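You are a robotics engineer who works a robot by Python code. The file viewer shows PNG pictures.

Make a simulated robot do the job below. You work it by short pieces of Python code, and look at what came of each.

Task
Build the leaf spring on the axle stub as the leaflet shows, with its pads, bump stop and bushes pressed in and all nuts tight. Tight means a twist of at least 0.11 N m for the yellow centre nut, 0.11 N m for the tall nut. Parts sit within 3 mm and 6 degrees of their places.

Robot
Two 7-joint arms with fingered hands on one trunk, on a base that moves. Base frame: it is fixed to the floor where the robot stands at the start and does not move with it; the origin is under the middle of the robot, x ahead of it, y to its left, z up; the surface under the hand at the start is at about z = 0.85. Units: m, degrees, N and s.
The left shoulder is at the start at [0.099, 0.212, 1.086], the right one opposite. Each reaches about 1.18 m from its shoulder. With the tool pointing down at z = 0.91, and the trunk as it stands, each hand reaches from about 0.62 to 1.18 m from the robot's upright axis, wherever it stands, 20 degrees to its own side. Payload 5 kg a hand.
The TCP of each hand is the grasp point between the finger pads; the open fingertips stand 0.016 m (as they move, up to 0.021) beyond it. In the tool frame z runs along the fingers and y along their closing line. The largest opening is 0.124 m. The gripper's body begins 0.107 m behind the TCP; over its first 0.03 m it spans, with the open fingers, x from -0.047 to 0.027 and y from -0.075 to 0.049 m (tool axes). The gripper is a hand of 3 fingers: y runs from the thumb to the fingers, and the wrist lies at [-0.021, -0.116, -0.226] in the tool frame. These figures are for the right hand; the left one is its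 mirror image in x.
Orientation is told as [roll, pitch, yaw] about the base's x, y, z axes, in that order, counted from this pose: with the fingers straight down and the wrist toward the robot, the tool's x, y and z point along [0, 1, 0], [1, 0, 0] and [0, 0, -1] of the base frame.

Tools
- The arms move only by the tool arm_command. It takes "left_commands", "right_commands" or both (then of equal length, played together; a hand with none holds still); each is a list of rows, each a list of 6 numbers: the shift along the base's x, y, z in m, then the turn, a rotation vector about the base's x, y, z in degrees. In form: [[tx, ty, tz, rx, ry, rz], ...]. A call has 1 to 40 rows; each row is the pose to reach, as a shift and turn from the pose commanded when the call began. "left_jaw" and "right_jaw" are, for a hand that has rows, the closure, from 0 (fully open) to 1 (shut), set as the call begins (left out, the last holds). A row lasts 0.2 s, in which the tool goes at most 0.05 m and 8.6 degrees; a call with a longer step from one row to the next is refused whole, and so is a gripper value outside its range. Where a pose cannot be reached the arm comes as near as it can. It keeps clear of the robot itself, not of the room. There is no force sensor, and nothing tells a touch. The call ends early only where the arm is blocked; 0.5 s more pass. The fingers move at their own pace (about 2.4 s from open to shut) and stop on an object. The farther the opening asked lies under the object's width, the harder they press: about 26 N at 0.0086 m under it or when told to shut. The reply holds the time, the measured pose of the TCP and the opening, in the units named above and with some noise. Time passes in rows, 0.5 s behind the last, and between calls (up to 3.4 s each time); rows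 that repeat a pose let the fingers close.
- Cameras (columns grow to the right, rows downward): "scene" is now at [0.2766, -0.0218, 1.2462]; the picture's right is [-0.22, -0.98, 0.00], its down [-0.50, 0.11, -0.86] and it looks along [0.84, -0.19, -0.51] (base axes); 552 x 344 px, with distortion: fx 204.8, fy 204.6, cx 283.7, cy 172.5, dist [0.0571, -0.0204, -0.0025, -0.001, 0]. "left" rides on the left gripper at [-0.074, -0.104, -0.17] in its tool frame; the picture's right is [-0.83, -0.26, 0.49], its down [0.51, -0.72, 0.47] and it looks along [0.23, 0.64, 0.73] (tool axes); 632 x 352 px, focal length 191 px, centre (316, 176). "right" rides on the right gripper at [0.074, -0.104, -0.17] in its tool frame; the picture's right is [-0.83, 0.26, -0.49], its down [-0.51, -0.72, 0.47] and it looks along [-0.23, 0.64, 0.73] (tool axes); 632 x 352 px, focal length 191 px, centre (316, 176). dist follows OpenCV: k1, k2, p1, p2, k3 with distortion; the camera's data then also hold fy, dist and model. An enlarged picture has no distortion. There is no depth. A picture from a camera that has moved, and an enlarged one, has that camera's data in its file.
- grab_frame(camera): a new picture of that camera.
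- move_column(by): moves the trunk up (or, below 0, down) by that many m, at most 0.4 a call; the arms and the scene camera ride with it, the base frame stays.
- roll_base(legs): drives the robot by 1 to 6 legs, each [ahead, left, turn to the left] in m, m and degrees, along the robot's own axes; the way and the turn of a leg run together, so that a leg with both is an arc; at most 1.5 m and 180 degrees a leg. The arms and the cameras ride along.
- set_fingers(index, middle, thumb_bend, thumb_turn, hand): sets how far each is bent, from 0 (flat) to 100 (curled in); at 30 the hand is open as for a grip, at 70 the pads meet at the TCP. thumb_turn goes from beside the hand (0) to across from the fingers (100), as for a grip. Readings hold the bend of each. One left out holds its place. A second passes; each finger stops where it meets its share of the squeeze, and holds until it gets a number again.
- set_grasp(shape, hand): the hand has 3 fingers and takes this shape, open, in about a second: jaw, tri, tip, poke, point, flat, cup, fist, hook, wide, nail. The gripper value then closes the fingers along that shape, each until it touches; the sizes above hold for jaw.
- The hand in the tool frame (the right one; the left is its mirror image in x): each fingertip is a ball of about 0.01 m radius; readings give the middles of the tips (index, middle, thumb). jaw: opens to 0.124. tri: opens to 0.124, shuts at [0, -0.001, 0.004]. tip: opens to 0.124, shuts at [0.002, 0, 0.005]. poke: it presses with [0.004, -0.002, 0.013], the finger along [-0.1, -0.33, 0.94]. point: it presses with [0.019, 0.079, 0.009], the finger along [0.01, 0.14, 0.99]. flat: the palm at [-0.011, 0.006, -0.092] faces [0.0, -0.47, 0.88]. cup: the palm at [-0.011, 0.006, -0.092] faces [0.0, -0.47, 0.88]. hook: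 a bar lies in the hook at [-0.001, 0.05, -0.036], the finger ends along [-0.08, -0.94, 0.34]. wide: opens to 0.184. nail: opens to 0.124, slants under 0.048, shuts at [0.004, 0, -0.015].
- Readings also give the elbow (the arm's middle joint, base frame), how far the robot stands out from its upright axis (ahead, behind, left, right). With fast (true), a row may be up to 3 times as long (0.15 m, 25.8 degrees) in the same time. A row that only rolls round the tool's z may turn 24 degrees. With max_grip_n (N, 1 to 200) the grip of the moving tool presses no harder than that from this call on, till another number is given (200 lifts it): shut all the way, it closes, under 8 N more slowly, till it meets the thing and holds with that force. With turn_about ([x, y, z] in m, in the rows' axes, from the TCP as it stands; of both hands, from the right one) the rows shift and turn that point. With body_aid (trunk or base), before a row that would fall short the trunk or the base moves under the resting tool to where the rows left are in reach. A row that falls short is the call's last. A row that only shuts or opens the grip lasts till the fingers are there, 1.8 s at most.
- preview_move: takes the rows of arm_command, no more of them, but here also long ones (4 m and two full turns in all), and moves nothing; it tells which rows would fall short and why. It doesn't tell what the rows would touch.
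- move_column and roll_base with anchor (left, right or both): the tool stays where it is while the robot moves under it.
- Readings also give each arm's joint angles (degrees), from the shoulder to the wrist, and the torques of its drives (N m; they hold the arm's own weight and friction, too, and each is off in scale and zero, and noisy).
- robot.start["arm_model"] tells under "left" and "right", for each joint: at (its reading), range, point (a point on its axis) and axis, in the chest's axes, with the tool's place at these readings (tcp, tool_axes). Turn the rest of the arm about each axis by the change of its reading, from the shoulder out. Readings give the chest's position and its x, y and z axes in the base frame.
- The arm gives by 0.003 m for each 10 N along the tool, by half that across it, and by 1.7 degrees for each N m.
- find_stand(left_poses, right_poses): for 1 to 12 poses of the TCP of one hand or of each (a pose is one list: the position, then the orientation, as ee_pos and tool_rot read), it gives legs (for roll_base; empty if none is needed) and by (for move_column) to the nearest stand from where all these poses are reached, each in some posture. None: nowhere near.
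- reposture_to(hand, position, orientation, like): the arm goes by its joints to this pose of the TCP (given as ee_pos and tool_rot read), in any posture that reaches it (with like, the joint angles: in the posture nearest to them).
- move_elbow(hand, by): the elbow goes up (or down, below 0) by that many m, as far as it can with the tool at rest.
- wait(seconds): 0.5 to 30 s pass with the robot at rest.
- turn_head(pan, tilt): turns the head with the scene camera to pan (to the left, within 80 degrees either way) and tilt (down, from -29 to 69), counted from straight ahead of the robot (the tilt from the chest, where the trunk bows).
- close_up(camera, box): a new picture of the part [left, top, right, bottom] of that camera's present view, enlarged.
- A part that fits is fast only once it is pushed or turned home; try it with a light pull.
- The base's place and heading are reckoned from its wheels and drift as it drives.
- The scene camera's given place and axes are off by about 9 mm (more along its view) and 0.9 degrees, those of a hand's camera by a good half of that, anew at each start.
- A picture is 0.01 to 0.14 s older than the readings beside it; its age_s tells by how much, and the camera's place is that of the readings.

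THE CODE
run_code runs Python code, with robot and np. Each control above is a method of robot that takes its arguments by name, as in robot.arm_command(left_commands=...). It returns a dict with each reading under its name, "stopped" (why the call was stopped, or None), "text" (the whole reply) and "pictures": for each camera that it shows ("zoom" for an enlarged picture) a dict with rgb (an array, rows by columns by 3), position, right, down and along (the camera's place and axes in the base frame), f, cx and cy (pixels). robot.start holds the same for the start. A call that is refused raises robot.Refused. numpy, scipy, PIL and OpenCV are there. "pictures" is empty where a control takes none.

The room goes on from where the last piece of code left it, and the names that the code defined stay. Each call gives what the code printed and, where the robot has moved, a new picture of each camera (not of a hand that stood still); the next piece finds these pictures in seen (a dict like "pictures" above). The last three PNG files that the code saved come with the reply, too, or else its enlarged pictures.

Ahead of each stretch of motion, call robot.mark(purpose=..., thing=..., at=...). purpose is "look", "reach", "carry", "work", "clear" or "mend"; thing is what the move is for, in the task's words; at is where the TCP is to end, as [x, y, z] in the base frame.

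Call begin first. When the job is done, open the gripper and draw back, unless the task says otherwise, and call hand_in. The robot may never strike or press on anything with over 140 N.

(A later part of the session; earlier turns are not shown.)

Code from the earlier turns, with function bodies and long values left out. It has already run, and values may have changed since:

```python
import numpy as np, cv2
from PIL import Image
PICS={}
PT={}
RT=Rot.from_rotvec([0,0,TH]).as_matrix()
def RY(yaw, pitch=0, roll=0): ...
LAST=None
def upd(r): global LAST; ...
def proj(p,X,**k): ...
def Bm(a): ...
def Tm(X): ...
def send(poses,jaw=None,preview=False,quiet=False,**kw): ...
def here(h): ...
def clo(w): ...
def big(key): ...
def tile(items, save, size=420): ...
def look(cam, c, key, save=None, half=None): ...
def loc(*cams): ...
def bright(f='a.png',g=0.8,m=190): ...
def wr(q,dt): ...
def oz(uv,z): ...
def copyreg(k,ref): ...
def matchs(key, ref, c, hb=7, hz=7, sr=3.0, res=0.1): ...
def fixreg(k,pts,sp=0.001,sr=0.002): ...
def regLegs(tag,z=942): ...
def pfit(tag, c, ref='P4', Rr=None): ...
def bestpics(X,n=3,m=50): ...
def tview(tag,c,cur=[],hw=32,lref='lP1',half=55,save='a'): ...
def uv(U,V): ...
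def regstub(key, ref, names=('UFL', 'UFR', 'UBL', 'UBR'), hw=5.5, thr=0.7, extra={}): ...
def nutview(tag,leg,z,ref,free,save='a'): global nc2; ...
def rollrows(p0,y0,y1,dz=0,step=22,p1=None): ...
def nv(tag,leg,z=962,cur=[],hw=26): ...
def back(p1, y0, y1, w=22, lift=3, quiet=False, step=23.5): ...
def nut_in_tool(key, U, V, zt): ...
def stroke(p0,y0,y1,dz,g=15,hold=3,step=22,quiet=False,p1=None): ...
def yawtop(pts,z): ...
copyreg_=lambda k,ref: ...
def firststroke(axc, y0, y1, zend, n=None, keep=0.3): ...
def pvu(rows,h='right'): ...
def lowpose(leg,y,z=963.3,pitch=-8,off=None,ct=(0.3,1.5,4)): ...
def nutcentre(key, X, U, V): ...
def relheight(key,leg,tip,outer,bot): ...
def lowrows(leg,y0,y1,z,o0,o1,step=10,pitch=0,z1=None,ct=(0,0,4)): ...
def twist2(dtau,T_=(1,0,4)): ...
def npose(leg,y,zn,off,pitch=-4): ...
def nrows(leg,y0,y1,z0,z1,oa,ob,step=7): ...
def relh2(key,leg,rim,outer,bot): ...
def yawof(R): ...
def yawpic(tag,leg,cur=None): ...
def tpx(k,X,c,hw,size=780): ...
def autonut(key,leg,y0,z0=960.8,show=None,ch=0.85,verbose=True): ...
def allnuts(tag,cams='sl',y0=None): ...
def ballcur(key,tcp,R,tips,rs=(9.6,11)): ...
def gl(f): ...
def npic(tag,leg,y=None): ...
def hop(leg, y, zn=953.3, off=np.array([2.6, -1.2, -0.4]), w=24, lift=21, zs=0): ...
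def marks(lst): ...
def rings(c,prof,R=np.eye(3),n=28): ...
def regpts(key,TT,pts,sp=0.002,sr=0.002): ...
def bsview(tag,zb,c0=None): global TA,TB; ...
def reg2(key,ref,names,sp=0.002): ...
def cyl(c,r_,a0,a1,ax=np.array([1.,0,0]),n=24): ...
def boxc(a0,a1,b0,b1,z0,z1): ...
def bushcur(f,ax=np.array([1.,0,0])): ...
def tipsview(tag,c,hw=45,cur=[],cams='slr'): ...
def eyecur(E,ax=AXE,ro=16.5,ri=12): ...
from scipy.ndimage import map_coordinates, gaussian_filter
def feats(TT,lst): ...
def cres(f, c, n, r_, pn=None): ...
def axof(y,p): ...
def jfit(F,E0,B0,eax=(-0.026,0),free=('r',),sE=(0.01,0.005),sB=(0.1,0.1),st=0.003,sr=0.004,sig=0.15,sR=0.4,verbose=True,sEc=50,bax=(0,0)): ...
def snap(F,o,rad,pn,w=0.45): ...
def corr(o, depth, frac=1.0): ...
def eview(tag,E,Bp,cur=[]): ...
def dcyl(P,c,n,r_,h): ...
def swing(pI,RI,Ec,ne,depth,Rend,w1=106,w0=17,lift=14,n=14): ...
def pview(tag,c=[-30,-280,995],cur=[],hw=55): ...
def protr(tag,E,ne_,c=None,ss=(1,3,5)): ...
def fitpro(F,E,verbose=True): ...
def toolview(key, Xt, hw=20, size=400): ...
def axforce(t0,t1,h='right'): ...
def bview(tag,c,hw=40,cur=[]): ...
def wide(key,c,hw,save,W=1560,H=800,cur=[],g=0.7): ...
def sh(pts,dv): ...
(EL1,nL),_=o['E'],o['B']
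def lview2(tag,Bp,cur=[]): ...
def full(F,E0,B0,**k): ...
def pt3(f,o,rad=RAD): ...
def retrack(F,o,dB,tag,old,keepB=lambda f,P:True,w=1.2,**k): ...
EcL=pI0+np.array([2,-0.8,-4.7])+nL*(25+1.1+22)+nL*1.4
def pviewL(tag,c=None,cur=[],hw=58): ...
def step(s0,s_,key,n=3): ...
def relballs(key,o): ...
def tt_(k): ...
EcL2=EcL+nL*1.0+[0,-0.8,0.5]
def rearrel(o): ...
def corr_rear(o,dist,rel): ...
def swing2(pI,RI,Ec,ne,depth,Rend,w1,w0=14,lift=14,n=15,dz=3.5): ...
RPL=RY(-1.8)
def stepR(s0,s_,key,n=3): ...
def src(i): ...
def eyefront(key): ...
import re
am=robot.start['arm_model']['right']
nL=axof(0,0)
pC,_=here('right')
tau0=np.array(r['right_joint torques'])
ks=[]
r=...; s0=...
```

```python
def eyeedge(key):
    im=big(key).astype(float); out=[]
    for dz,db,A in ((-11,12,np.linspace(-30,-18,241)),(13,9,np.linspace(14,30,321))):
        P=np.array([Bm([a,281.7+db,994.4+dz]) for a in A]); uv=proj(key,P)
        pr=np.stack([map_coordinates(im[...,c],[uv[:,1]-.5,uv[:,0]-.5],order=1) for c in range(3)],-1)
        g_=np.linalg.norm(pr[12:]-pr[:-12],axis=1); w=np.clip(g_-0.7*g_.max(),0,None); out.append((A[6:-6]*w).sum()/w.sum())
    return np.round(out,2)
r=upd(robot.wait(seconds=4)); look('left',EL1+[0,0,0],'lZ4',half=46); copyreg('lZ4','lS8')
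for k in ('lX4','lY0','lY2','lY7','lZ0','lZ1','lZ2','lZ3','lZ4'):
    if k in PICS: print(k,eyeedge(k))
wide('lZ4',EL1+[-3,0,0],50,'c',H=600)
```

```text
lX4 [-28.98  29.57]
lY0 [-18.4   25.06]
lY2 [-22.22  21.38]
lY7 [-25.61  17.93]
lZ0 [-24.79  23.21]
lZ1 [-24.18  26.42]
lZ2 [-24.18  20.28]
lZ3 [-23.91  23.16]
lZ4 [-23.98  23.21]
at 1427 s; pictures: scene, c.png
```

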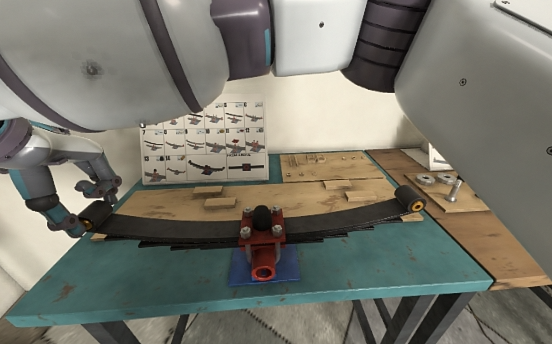

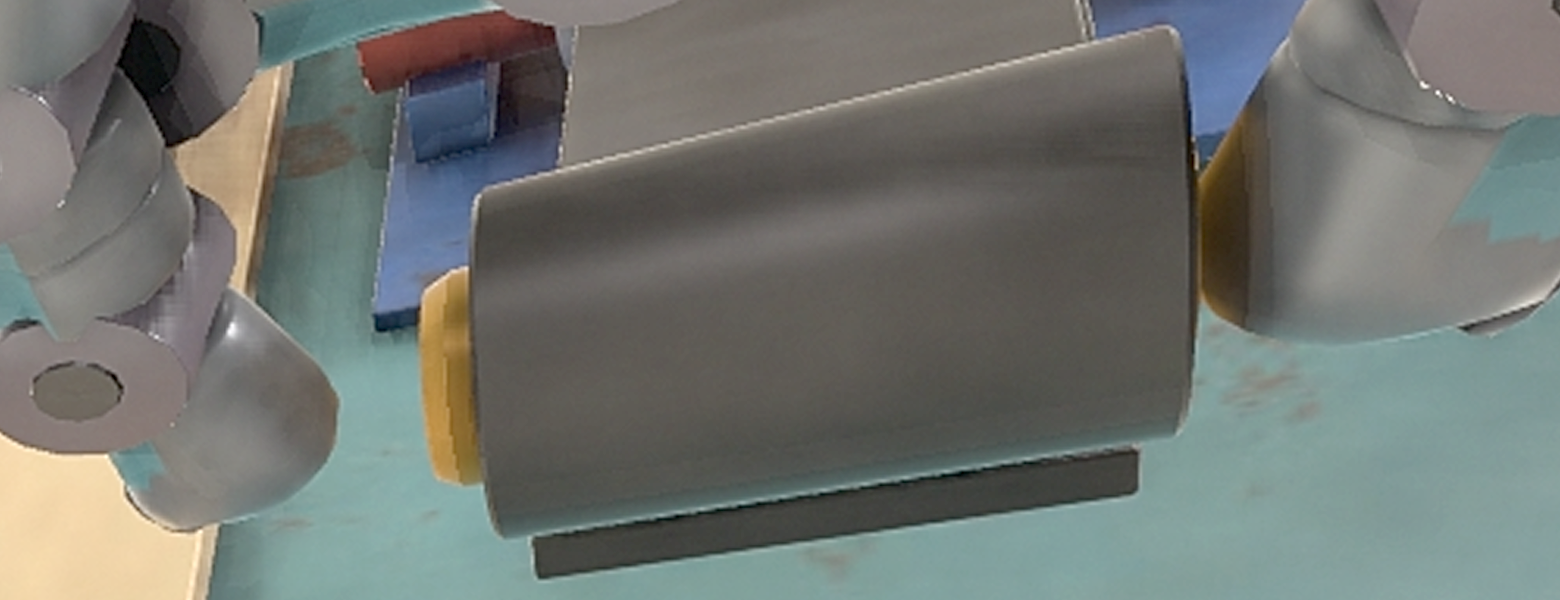

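```python
print('left cam',Tm(PICS['lZ4']['position']).round(0))
for sgn,end in ((-1,-90),(1,270)):
  for pit in (-35,-20,0,20,35):
    for rol in (0,):
        n=int(abs(end)//18)+1
        rows_=[(Bm([-10,286,1050]),RPL)]+[(Bm([-40,286,1045]),RY(end*u,pit*u,rol*u)) for u in np.linspace(0,1,n+1)[1:]]+[(Bm([-32,286,997]),RY(end,pit,rol)),(Bm([-65,286,997]),RY(end,pit,rol))]
        wr=np.array([-32,286,997])+(RY(end,pit,rol)@np.array([-21,-116,-226.]))@RT
        print(end,pit,rol,'wrist',wr.round(0),end=' '); pvu(rows_)
```

```text
left cam [  -8.  530. 1169.]
-90 -35 0 wrist [ -53.  511. 1116.] 9 right hand would fall short: row 5, 6, 7, 8, 9 (row 5: the arm would meet the robot's body; short by 0.001 m and 16.0 degrees; no clear posture reaches the last pose from here; it does with the base 0.0 m ahead and 0.3 to the left and the trunk moved by 0.15; with body_aid the robot looks for a place from which the rows are in reach)
-90 -20 0 wrist [ -53.  472. 1170.] 9 right hand would fall short: row 5, 6, 7, 8, 9 (row 5: the arm would meet the robot's body; short by 0.0 m and 6.0 degrees; no clear posture reaches the last pose from here; it does with the base 0.0 m ahead and 0.1 to the left and the trunk moved by 0.15; it does with the tool turned by [28.0, -12.0, 0.0] degrees about the base axes; with body_aid the robot looks for a place from which the rows are in reach)
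-90 0 0 wrist [ -53.  402. 1223.] 9 right hand would fall short: row 9 (row 9: the arm would meet the robot's body; short by 0.03 m and 0.0 degrees; another posture of the arm reaches the last pose; with body_aid the robot looks for a place from which the rows are in reach)
-90 20 0 wrist [ -53.  318. 1249.] 9 right hand would fall short: row 9 (row 9: joint 1, 7 at its end (1 is at the shoulder); short by 0.036 m and 1.0 degrees; another posture of the arm reaches the last pose; with body_aid the robot looks for a place from which the rows are in reach)
-90 35 0 wrist [ -53.  251. 1249.] 9 right hand would fall short: row 7, 8, 9 (row 7: joint 1, 7 at its end (1 is at the shoulder); short by 0.001 m and 3.0 degrees; another posture of the arm reaches the last pose; with body_aid the robot looks for a place from which the rows are in reach)
270 -35 0 wrist [ -53.  511. 1116.] 19 right hand would fall short: row 13, 14, 15, 16, 17, 18, 19 (row 13: joint 5, 6 at its end (1 is at the shoulder); short by 0.001 m and 16.0 degrees; no clear posture reaches the last pose from here; it does with the base 0.0 m ahead and 0.3 to the left and the trunk moved by 0.15; with body_aid the robot looks for a place from which the rows are in reach)
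270 -20 0 wrist [ -53.  472. 1170.] 19 right hand would fall short: row 13, 14, 15, 16, 17, 18, 19 (row 13: joint 5, 6 at its end (1 is at the shoulder); short by 0.001 m and 6.0 degrees; no clear posture reaches the last pose from here; it does with the base 0.0 m ahead and 0.1 to the left and the trunk moved by 0.15; it does with the tool turned by [28.0, -12.0, 0.0] degrees about the base axes; with body_aid the robot looks for a place from which the rows are in reach)
270 0 0 wrist [ -53.  402. 1223.] 19 right hand would fall short: row 17, 18, 19 (row 17: joint 2, 6, 7 at its end (1 is at the shoulder); short by 0.001 m and 16.0 degrees; another posture of the arm reaches the last pose; with body_aid the robot looks for a place from which the rows are in reach)
270 20 0 wrist [ -53.  318. 1249.] 19 every row is in reach
270 35 0 wrist [ -53.  251. 1249.] 19 every row is in reach
at 1427 s; pictures: scene
```

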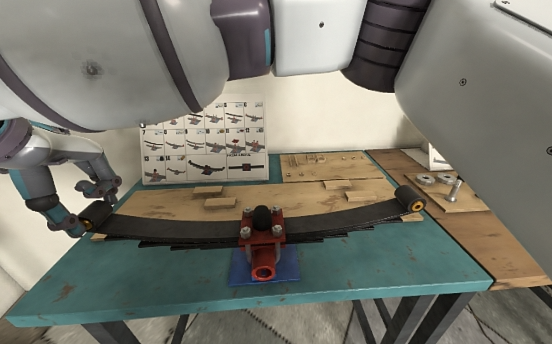

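```python
pD=here('right')[0]-nL*3.2
robot.mark(purpose='work',thing='press the second orange bush home in the left eye',at=list(Bm(pD-6*nL)))
r=send({'right':[(Bm(pD+nL*1.5),RPL),(Bm(pD),RPL)]},quiet=True)
r=send({'right':[(Bm(pD),RPL)]},jaw={'right':1.0},max_grip_n=30,quiet=True); print(r['right_gripper_width']); tau0=np.array(r['right_joint torques'])
look('left',EL1+[0,0,0],'lZ5',half=46); copyreg('lZ5','lS8')
r=send({'right':[(Bm(pD-nL*x),RPL) for x in np.linspace(0,6,13)[1:]]},quiet=True); print(axforce(tau0,r['right_joint torques']),r['right_gripper_width'])
look('left',EL1+[0,0,0],'lZ6',half=46); copyreg('lZ6','lS8')
for k,nm in zip(('lZ5','lZ6'),'ab'): wide(k,EL1+[-3,0,0],50,nm,H=600); print(eyeedge(k))
```

```text
!! right err 0.0068 None clock: 1429.3
left_ee_pos: [0.9747, 0.3782, 1.0312]
left_tool_rot: [0.0, -15.2, -72.8]
left_gripper_width: 0.0568
left_shape: jaw
left_bend: [51.0, 52.0, 50.0, 100.0]
left_fingertips: [[-0.0089, 0.0384, 0.0045], [0.0162, 0.0363, 0.0048], [-0.0001, -0.039, 0.0032]]
left_joint angles: [-22.5, 97.4, 73.3, 93.6, 128.2, -62.6, -42.9]
left_joint torques: [22.1, 17.21, 16.05, -0.69, 1.15, 1.18, 0.08]
lef
0.0388
!! right err 0.0161 None clock: 1432.4
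left_ee_pos: [0.9747, 0.3783, 1.0312]
left_tool_rot: [0.1, -15.2, -72.9]
left_gripper_width: 0.0568
left_shape: jaw
left_bend: [51.0, 52.0, 50.0, 100.0]
left_fingertips: [[-0.0089, 0.0384, 0.0045], [0.0162, 0.0363, 0.0048], [-0.0001, -0.039, 0.0032]]
left_joint angles: [-22.5, 97.4, 73.3, 93.6, 128.2, -62.7, -42.9]
left_joint torques: [21.84, 16.51, 15.81, -0.7, 1.03, 1.19, 0.21]
lef
-10.340668494120244 0.0361
[-22.48  20.77]
[-23.68  18.17]
at 1432 s; pictures: scene, right, a.png, b.png
```

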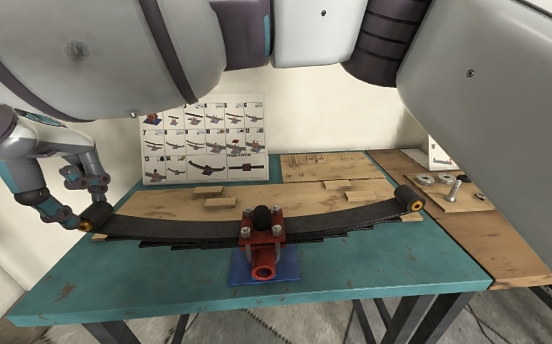

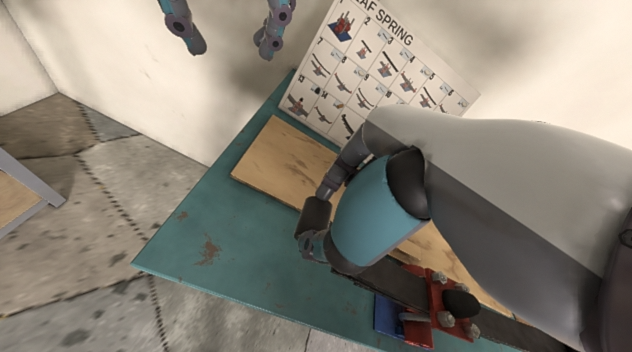

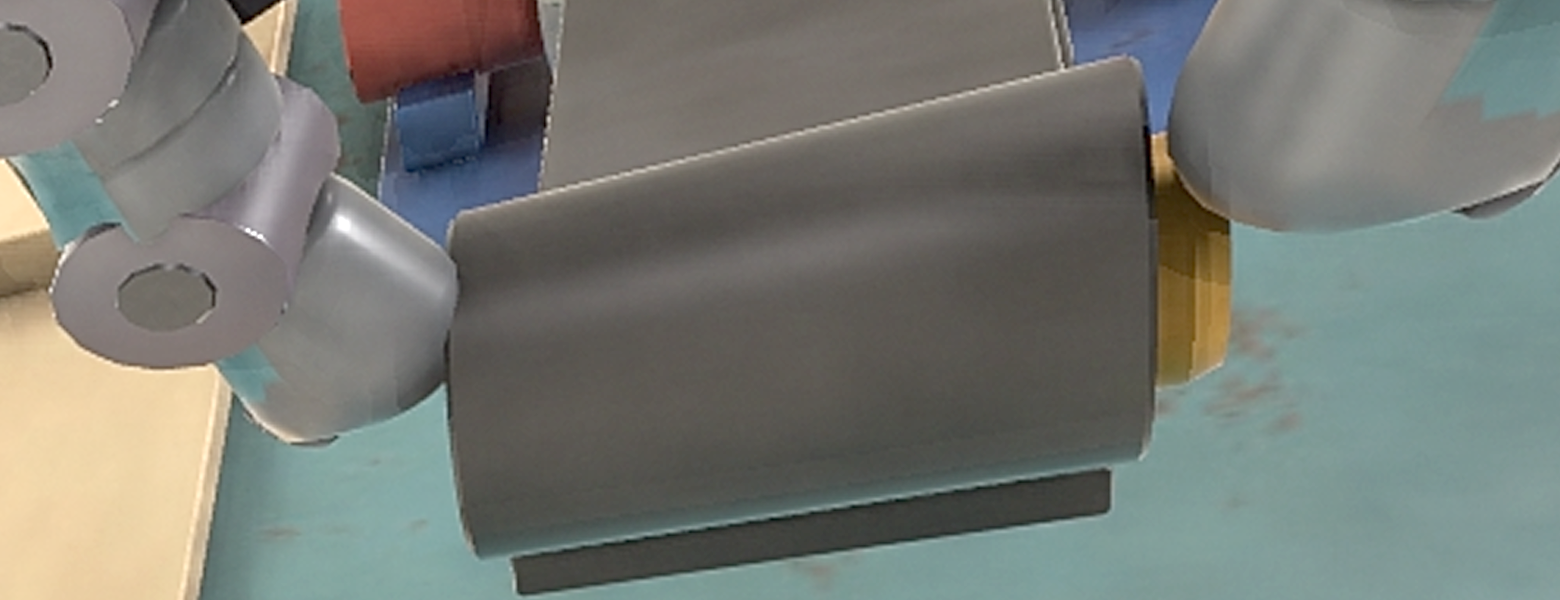

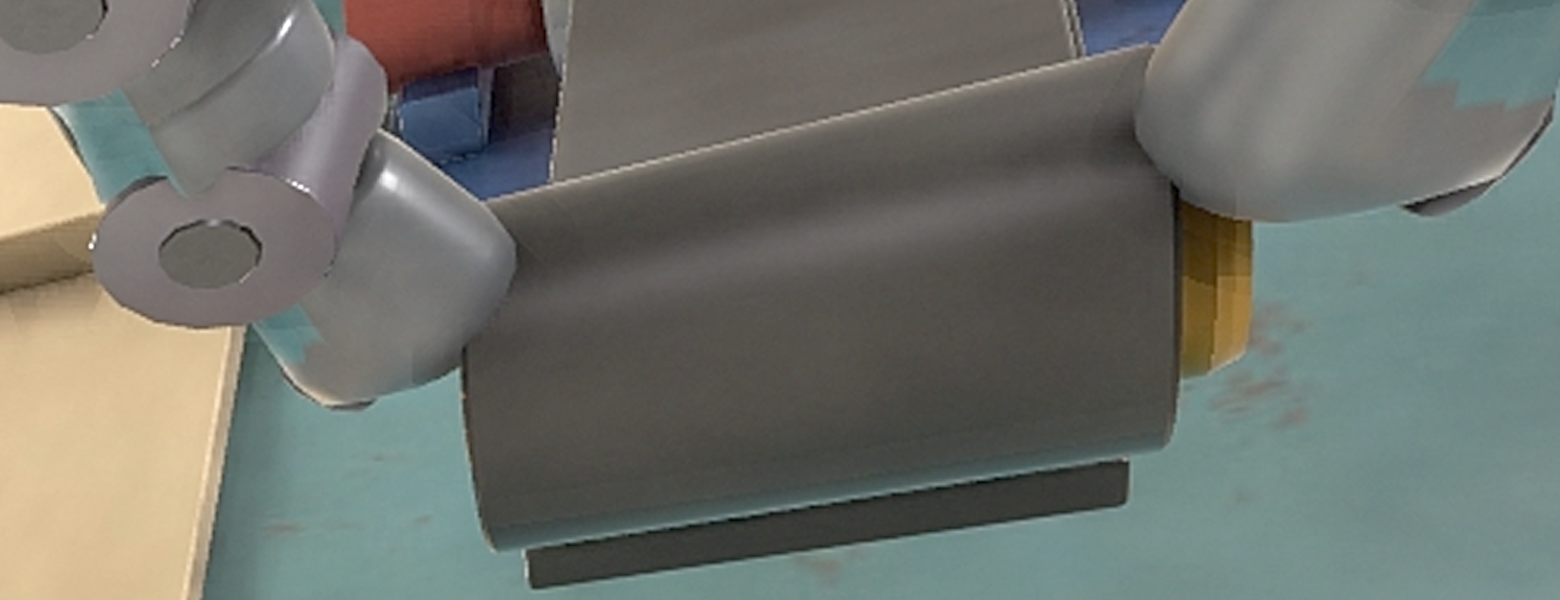

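```python
print(LAST['right_joint torques'],Tm(LAST['right_ee_pos']).round(1),LAST['right_tool_rot'])
robot.mark(purpose='mend',thing='second orange bush, fingers slipped off its ends',at=list(Bm([-3,286.3,1003])))
pE=np.array([-3.5,286.3,1003])
r=send({'right':[(Bm(pE),RPL)]*3},jaw={'right':clo(60)})
look('left',EL1+[0,0,0],'lZ7',half=46); copyreg('lZ7','lS8'); print(eyeedge('lZ7')); wide('lZ7',EL1+[-3,0,0],50,'c',H=600)
```

```text
[18.38, 1.9, 1.19, 2.62, 4.48, -1.82, -0.8] [  -5.6  290.4 1012.9] [1.0, -0.3, -24.5]
!! right err 0.0099 None clock: 1433.5
left_ee_pos: [0.9747, 0.3773, 1.0324]
left_tool_rot: [0.1, -15.2, -72.9]
left_gripper_width: 0.0568
left_shape: jaw
left_bend: [51.0, 52.0, 50.0, 100.0]
left_fingertips: [[-0.0089, 0.0384, 0.0045], [0.0162, 0.0363, 0.0048], [-0.0001, -0.039, 0.0032]]
left_joint angles: [-22.5, 97.4, 73.3, 93.6, 128.2, -62.7, -42.8]
left_joint torques: [22.89, 17.15, 15.64, -0.89, 1.03, 1.26, 0.15]
le
clock 1433.5 stopped None
right T [  -3.3  289.3 1012.4] rpy [ 0.5  0.3 -1.9] w 0.0528 tip bend [52.0, 99.0, 52.0, 100.0] 
   tips [[0.0007, 0.0373, 0.0053], [-0.0121, -0.0042, -0.0677], [0.0017, -0.0328, 0.0018]] 
   q [151.4, -4.0, -89.8, 101.8, 78.6, -93.7, 106.8] tau [23.95, 5.27, 7.98, -3.44, 0.93, -1.02, -0.51] elbow [-0.045 -0.164  1.273]
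[-24.06  25.92]
at 1434 s; pictures: scene, right, c.png
```

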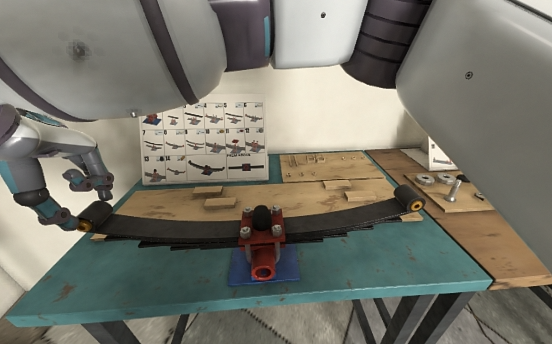

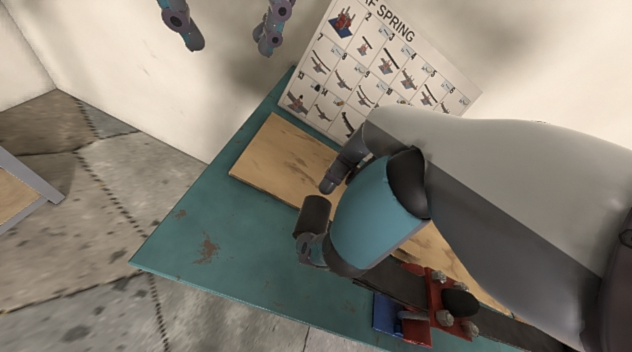

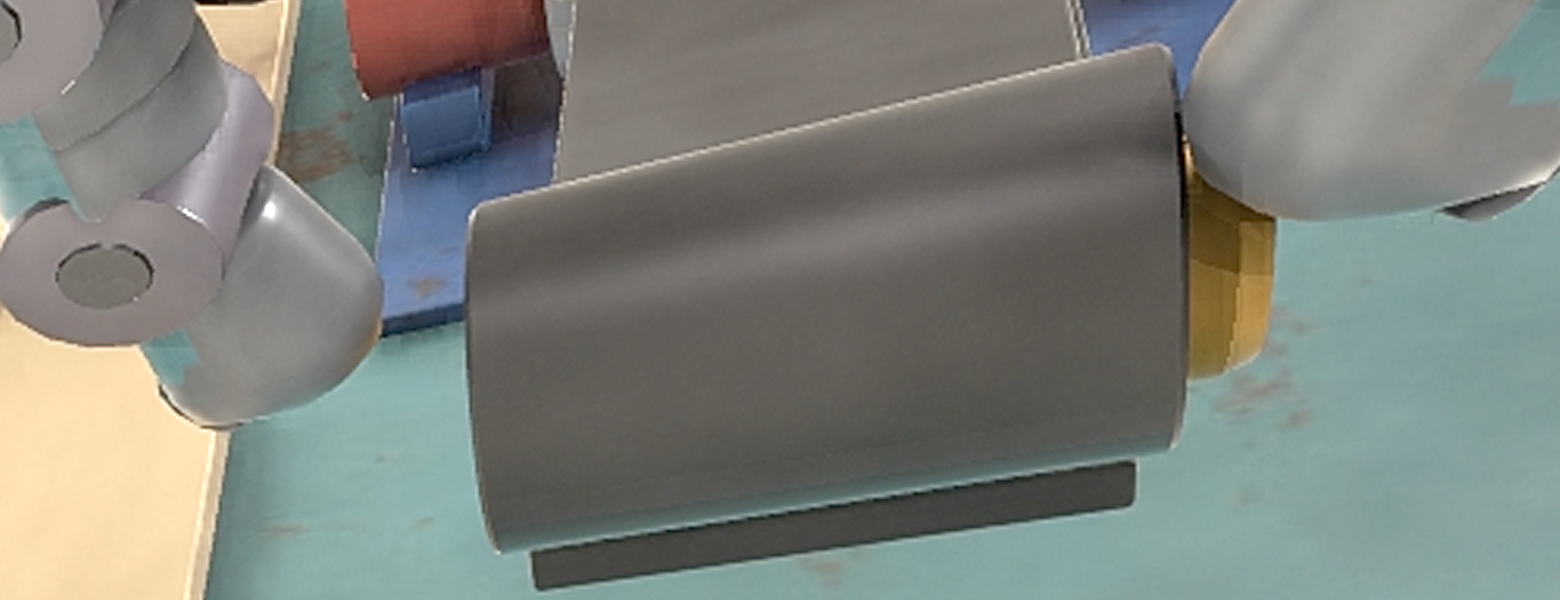

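```python
r=send({'right':[(Bm(np.array(p)),RPL) for p in ([-3.5,286.3,1009],[-4,286.3,1014],[-6,286.3,1016],[-7.5,286.3,1016])]},quiet=True)
print(r['right_joint torques'],Tm(r['right_ee_pos']).round(1),r['right_gripper_width'])
look('left',EL1+[0,0,0],'lZ8',half=46); copyreg('lZ8','lS8'); print(eyeedge('lZ8')); wide('lZ8',EL1+[-3,0,0],50,'c',H=600); wide('lZ4',EL1+[-3,0,0],50,'b',H=600)
```

```text
[32.2, 9.08, 16.12, -6.72, -1.14, -0.43, 0.28] [  -6.3  287.6 1016.8] 0.0609
[-24.51  26.54]
at 1435 s; pictures: scene, right, c.png, b.png
```

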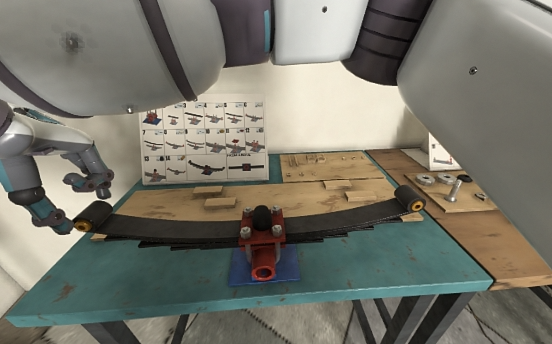

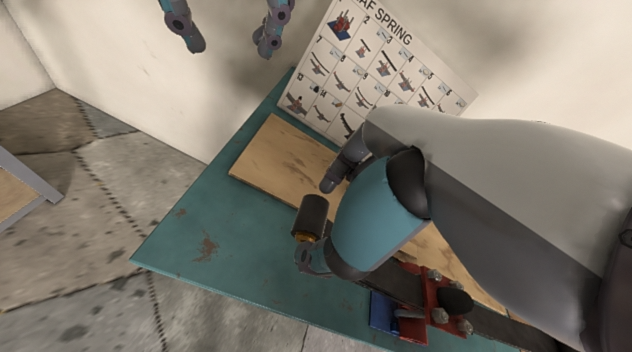

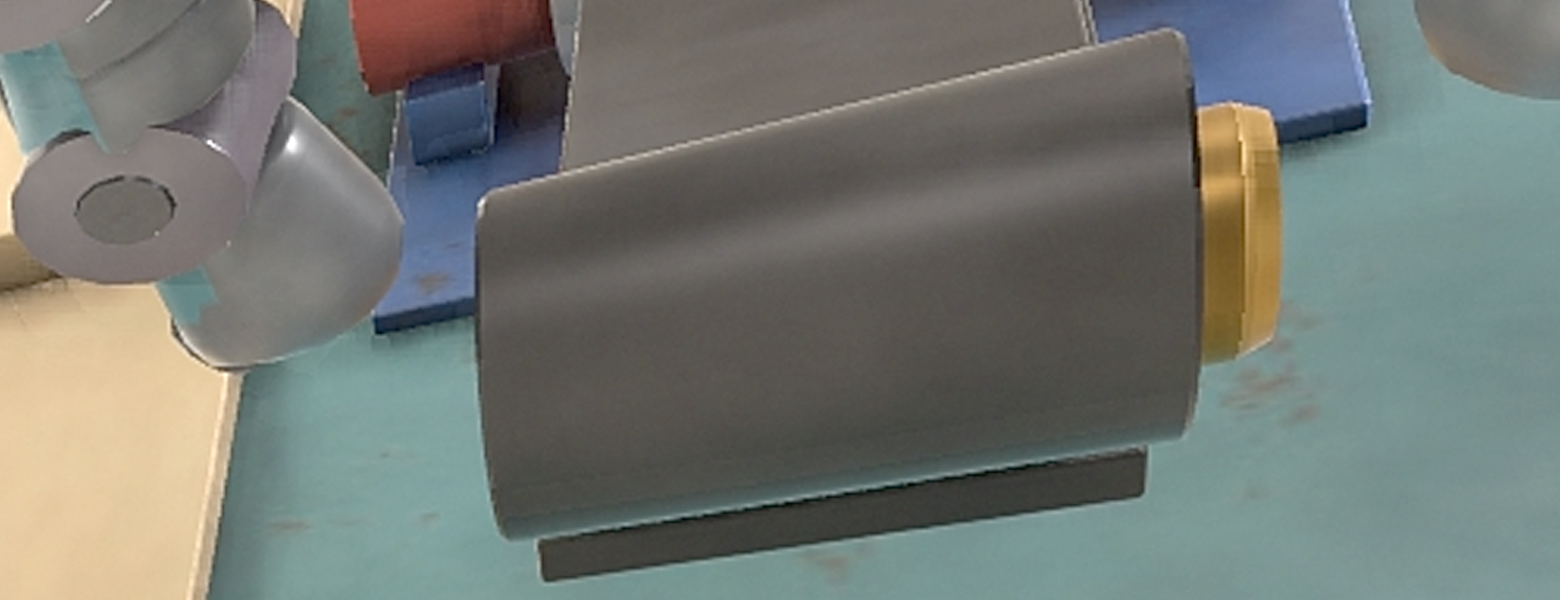

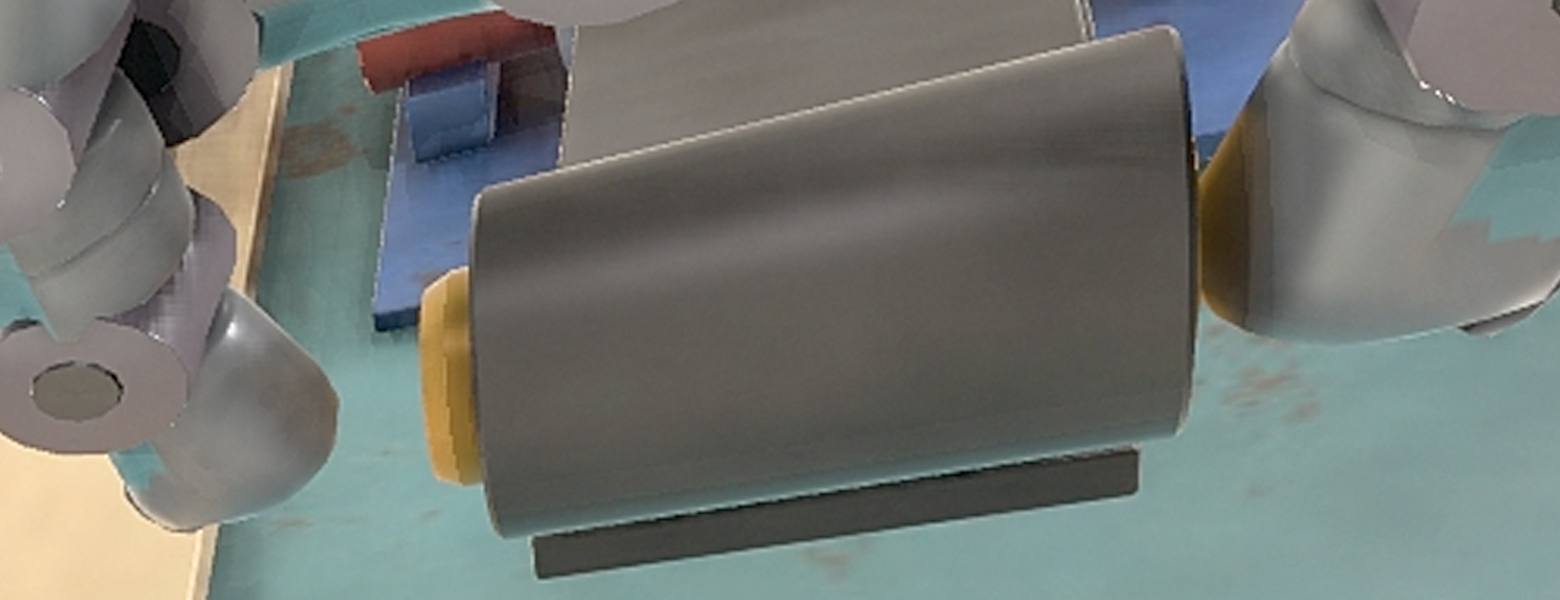

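```python
loc('scene'); look('scene',[0,0,900],'sZ4',half=42)
tile([('sZ1',[0,0,925],75,[]),('sZ4',[0,0,925],75,[])],'a',size=780); bright('a.png',0.7)
im=np.array(Image.open('a.png')); a_,b_=im[:,:780].mean(2),im[:,780:].mean(2)
sh_,_=cv2.phaseCorrelate(a_.astype(np.float32),b_.astype(np.float32)); print(sh_)
b2=cv2.warpAffine(b_.astype(np.float32),np.float32([[1,0,-sh_[0]],[0,1,-sh_[1]]]),(780,b_.shape[0]))
Image.fromarray(np.clip(np.dstack([a_,b2,b2])*1.4,0,255).astype(np.uint8)).save('b.png')
```

```text
autoreg [('scene', 41)]
(0.03142086639365971, -0.7544900181836169)
at 1435 s; pictures: a.png, b.png
```

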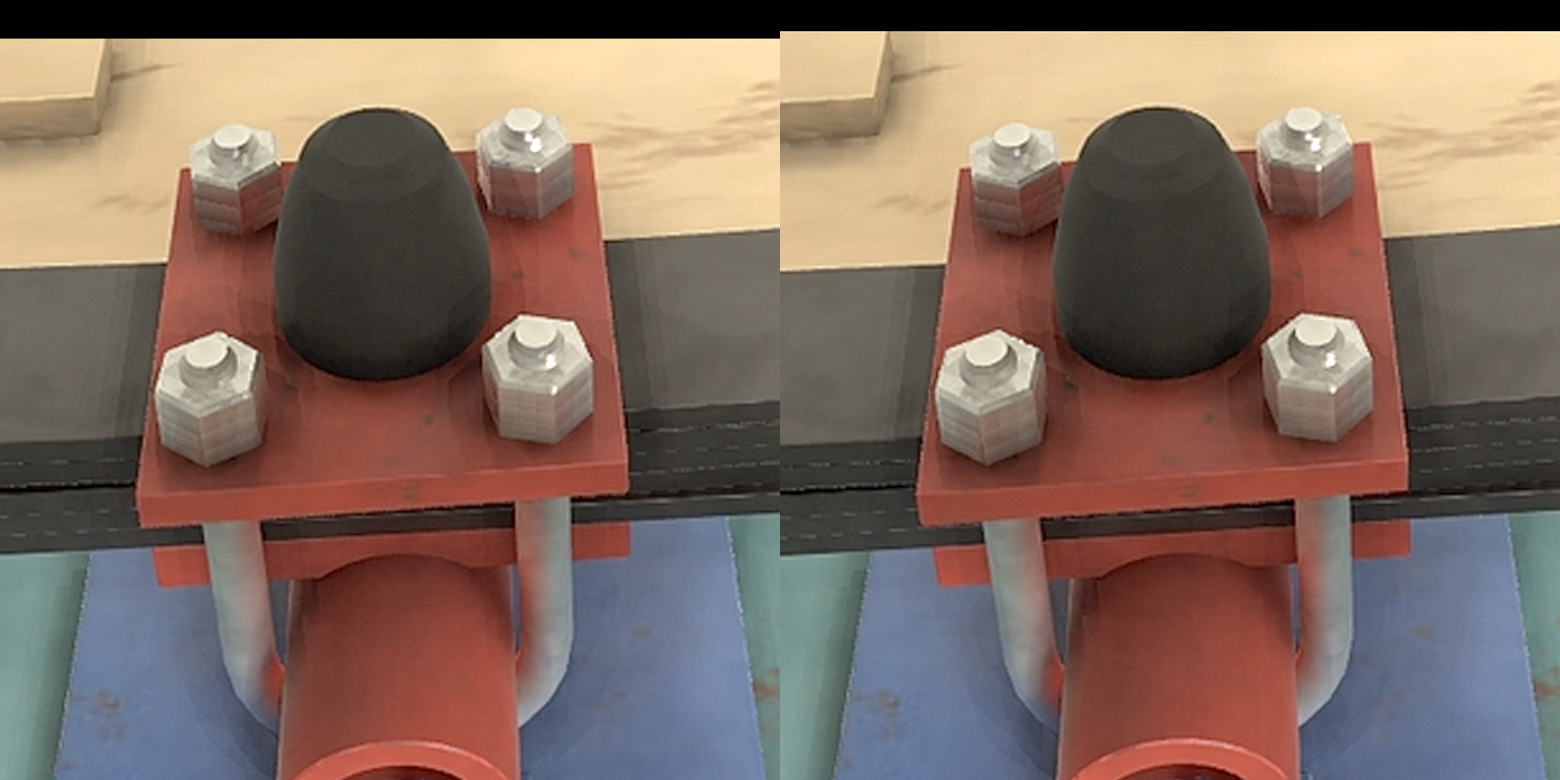

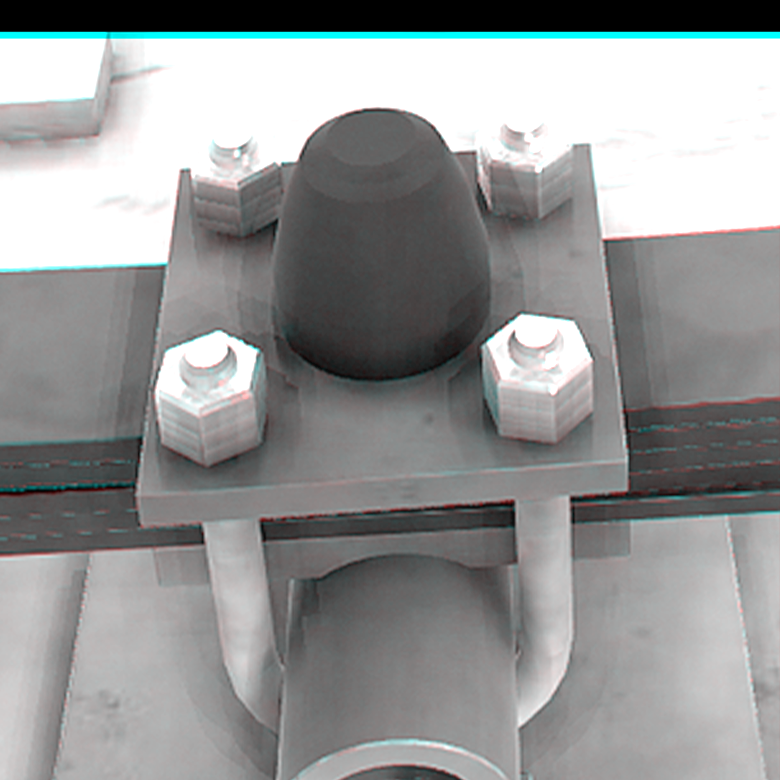

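```python
print(EcL,EcL2,LAST['right_fingertips'])
EC=np.array([-2.9,286.3,993.0]); TI=np.array(LAST['right_fingertips'][0])*1000; TTh=np.array(LAST['right_fingertips'][2])*1000
pc,Rc=here('right'); ball0=pc+(Rc@TI)@RT; print(ball0)
ball1=EC+nL*(22+9.6+2.5)+[0,0,-1.0]; rows_=[]
for u in (0.1,0.3,0.55,0.8,0.95,1):
    R=RY(-1.0,18*u); b_=ball0+(ball1-ball0)*u+nL*3*np.sin(np.pi*u); p=b_-(R@TI)@RT; rows_.append((Bm(p),R)); out=[]
    for t_,r_ in ((TI,9.6),(TTh,11)):
        P=p+(R@t_)@RT; out+=[dcyl(P,EC,nL,16.7,22)-r_,dcyl(P,EC-1.7*nL,nL,10.4,25)-r_]
    print(p.round(1),np.round(out,1),(p+(R@TTh)@RT).round(1))
R18b=RY(-1.0,18); pe=Tm(rows_[-1][0])-nL*11
print('end thumb',(pe+(R18b@TTh)@RT).round(1),dcyl(pe+(R18b@TTh)@RT,EC-10*nL,nL,10.4,25)-11,dcyl(pe+(R18b@TTh)@RT,EC,nL,16.7,22)-11)
pvu(rows_+[(Bm(pe),R18b)])
```

```text
[  3.8517 286.7796 992.8315] [  4.8513 285.9516 993.3315] [[0.0, 0.0399, 0.0046], [-0.0133, -0.0043, -0.0574], [-0.0004, -0.0413, 0.0026]]
[  32.3803  285.0467 1011.4   ]
[  -6.5  285.9 1015.3] [ 4.5  4.6 12.4 10.2] [ -47.9  286.2 1014. ]
[  -4.8  286.1 1013.9] [ 5.8  4.6 11.   9.4] [ -46.2  286.4 1015.2]
[  -3.8  286.4 1012.1] [ 6.   4.7 10.2  9.3] [ -44.9  286.7 1016.7]
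[  -4.3  286.7 1010.3] [ 4.5  3.2 10.7 10.2] [ -44.9  287.  1018. ]
[  -5.   286.9 1009.1] [ 3.   1.7 11.3 11. ] [ -45.3  287.2 1018.8]
[  -5.3  286.9 1008.7] [ 2.5  1.2 11.5 11.2] [ -45.4  287.2 1019. ]
end thumb [ -56.4  287.2 1019. ] 13.208931979109959 21.85028667025253
7 every row is in reach
at 1435 s; pictures: scene
```

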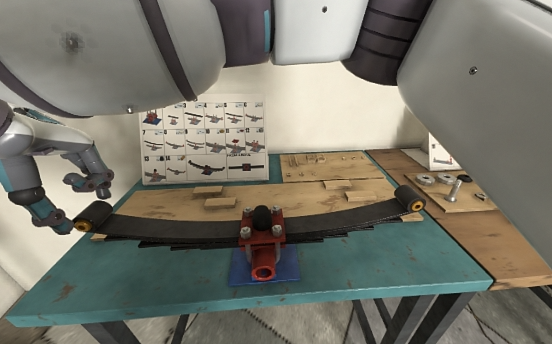

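```python
robot.mark(purpose='mend',thing='push the second orange bush out, to press it in the other way round',at=list(Bm(pe)))
p0=Tm(rows_[-1][0])
r=send({'right':rows_+[(Bm(p0-nL*x),R18b) for x in (2,4)]},quiet=True); tau0=np.array(r['right_joint torques']); print(tau0)
look('left',EL1+[0,0,0],'lA0',half=46); copyreg('lA0','lS8'); look('right',EL1+[20,0,0],'rA0',half=45); loc('scene'); look('scene',EL1+[10,0,0],'sA0',half=28)
wide('lA0',EL1+[-3,0,0],50,'c',H=600); tile([('rA0',EL1+[20,0,0],28,[]),('sA0',EL1+[15,0,0],34,[])],'a',size=600); bright('a.png')
```

```text
[34.47  6.13 15.64 -4.83 -0.62 -0.15  0.05]
autoreg [('scene', 40)]
at 1437 s; pictures: scene, right, c.png, a.png
```

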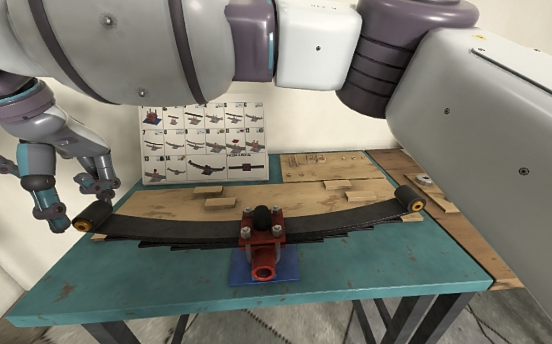

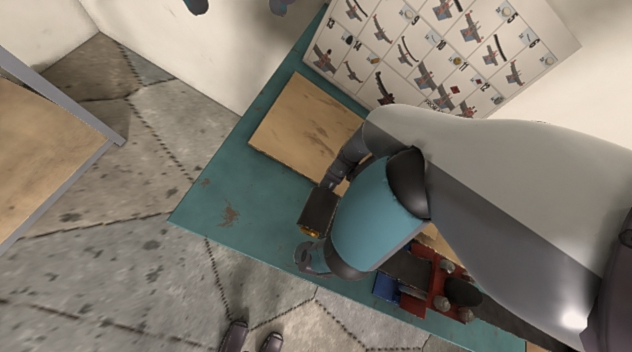

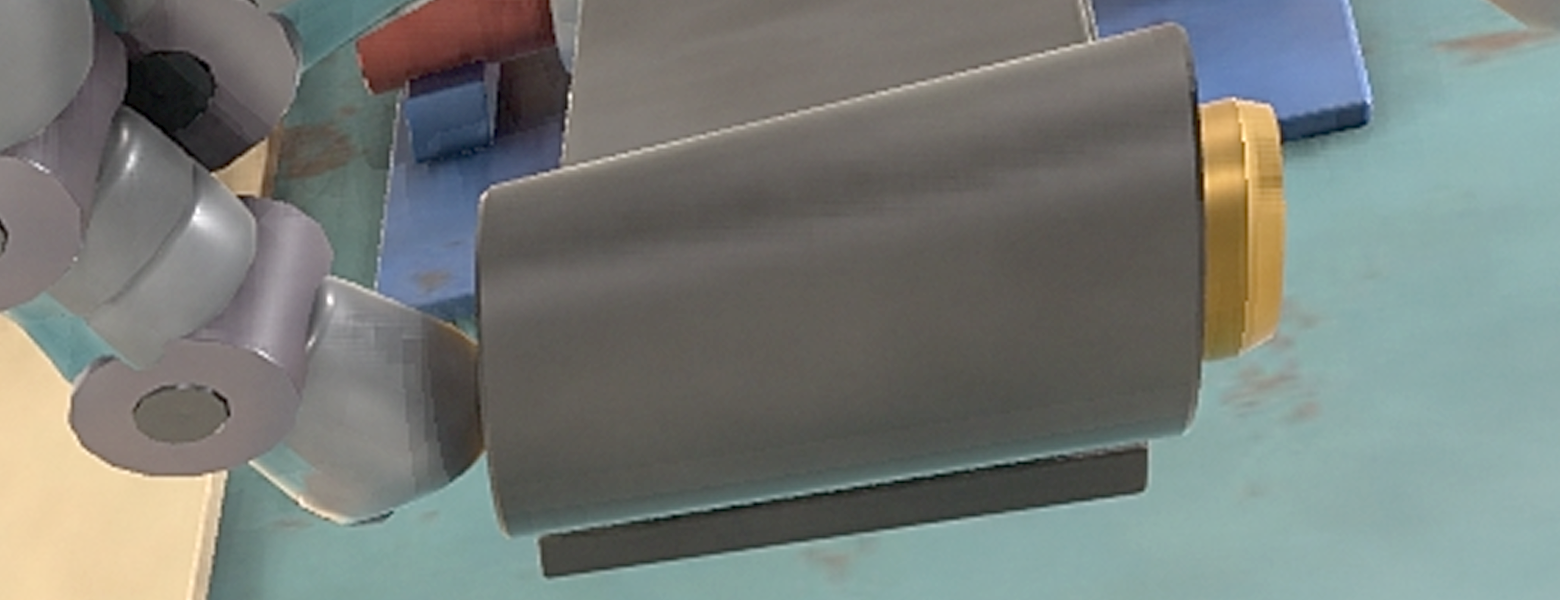

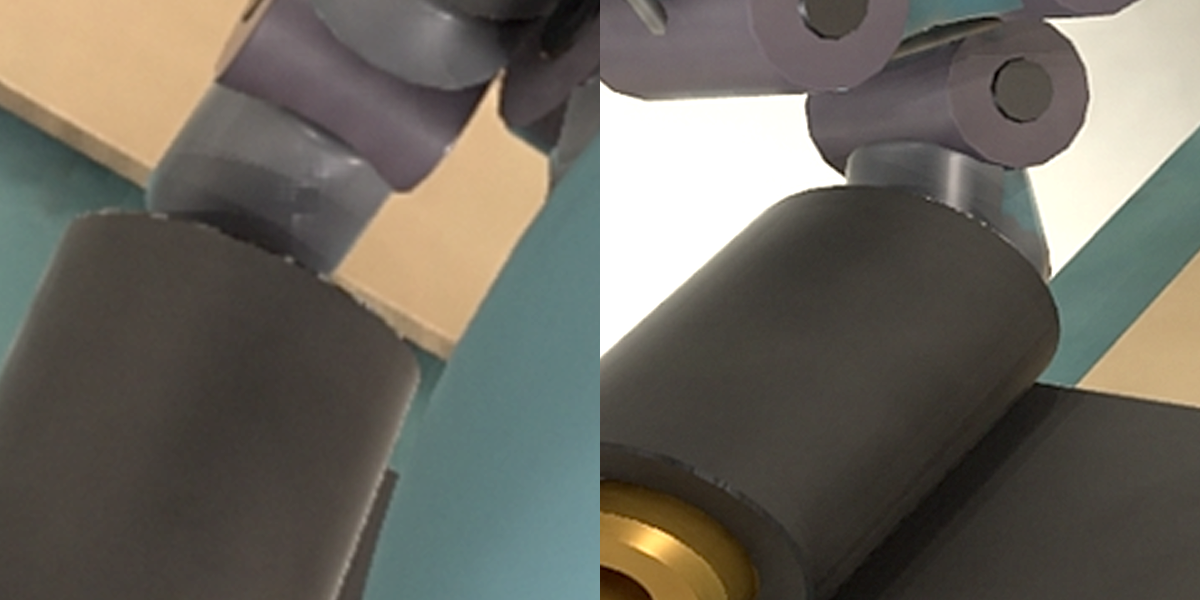

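```python
pc,_=here('right'); s0=0; ks=[]
for i,s_ in enumerate((6,9.3)):
    r=send({'right':[(Bm(pc-nL*x),R18b) for x in np.linspace(s0,s_,4)[1:]]},quiet=True); s0=s_; F_=axforce(tau0,r['right_joint torques'])
    k='lA%d'%(i+1); look('left',EL1+[0,0,0],k,half=46); copyreg(k,'lS8'); ks.append(k); print(s_,round(F_,1),r['right_joint torques'],Tm(r['right_ee_pos']).round(1),eyeedge(k))
    if F_<-2.5: break
for k,nm in zip(ks,'ab'): wide(k,EL1+[-3,0,0],50,nm,H=600)
```

```text
6 -0.4 [34.94, 5.96, 16.71, -5.67, -0.46, 0.06, 0.07] [ -14.7  288.8 1008.7] [-24.99  27.62]
9.3 -0.3 [33.82, 7.16, 15.65, -5.56, -0.39, -0.1, 0.2] [ -18.6  289.4 1009.1] [-25.22  17.97]
at 1439 s; pictures: scene, right, a.png, b.png
```

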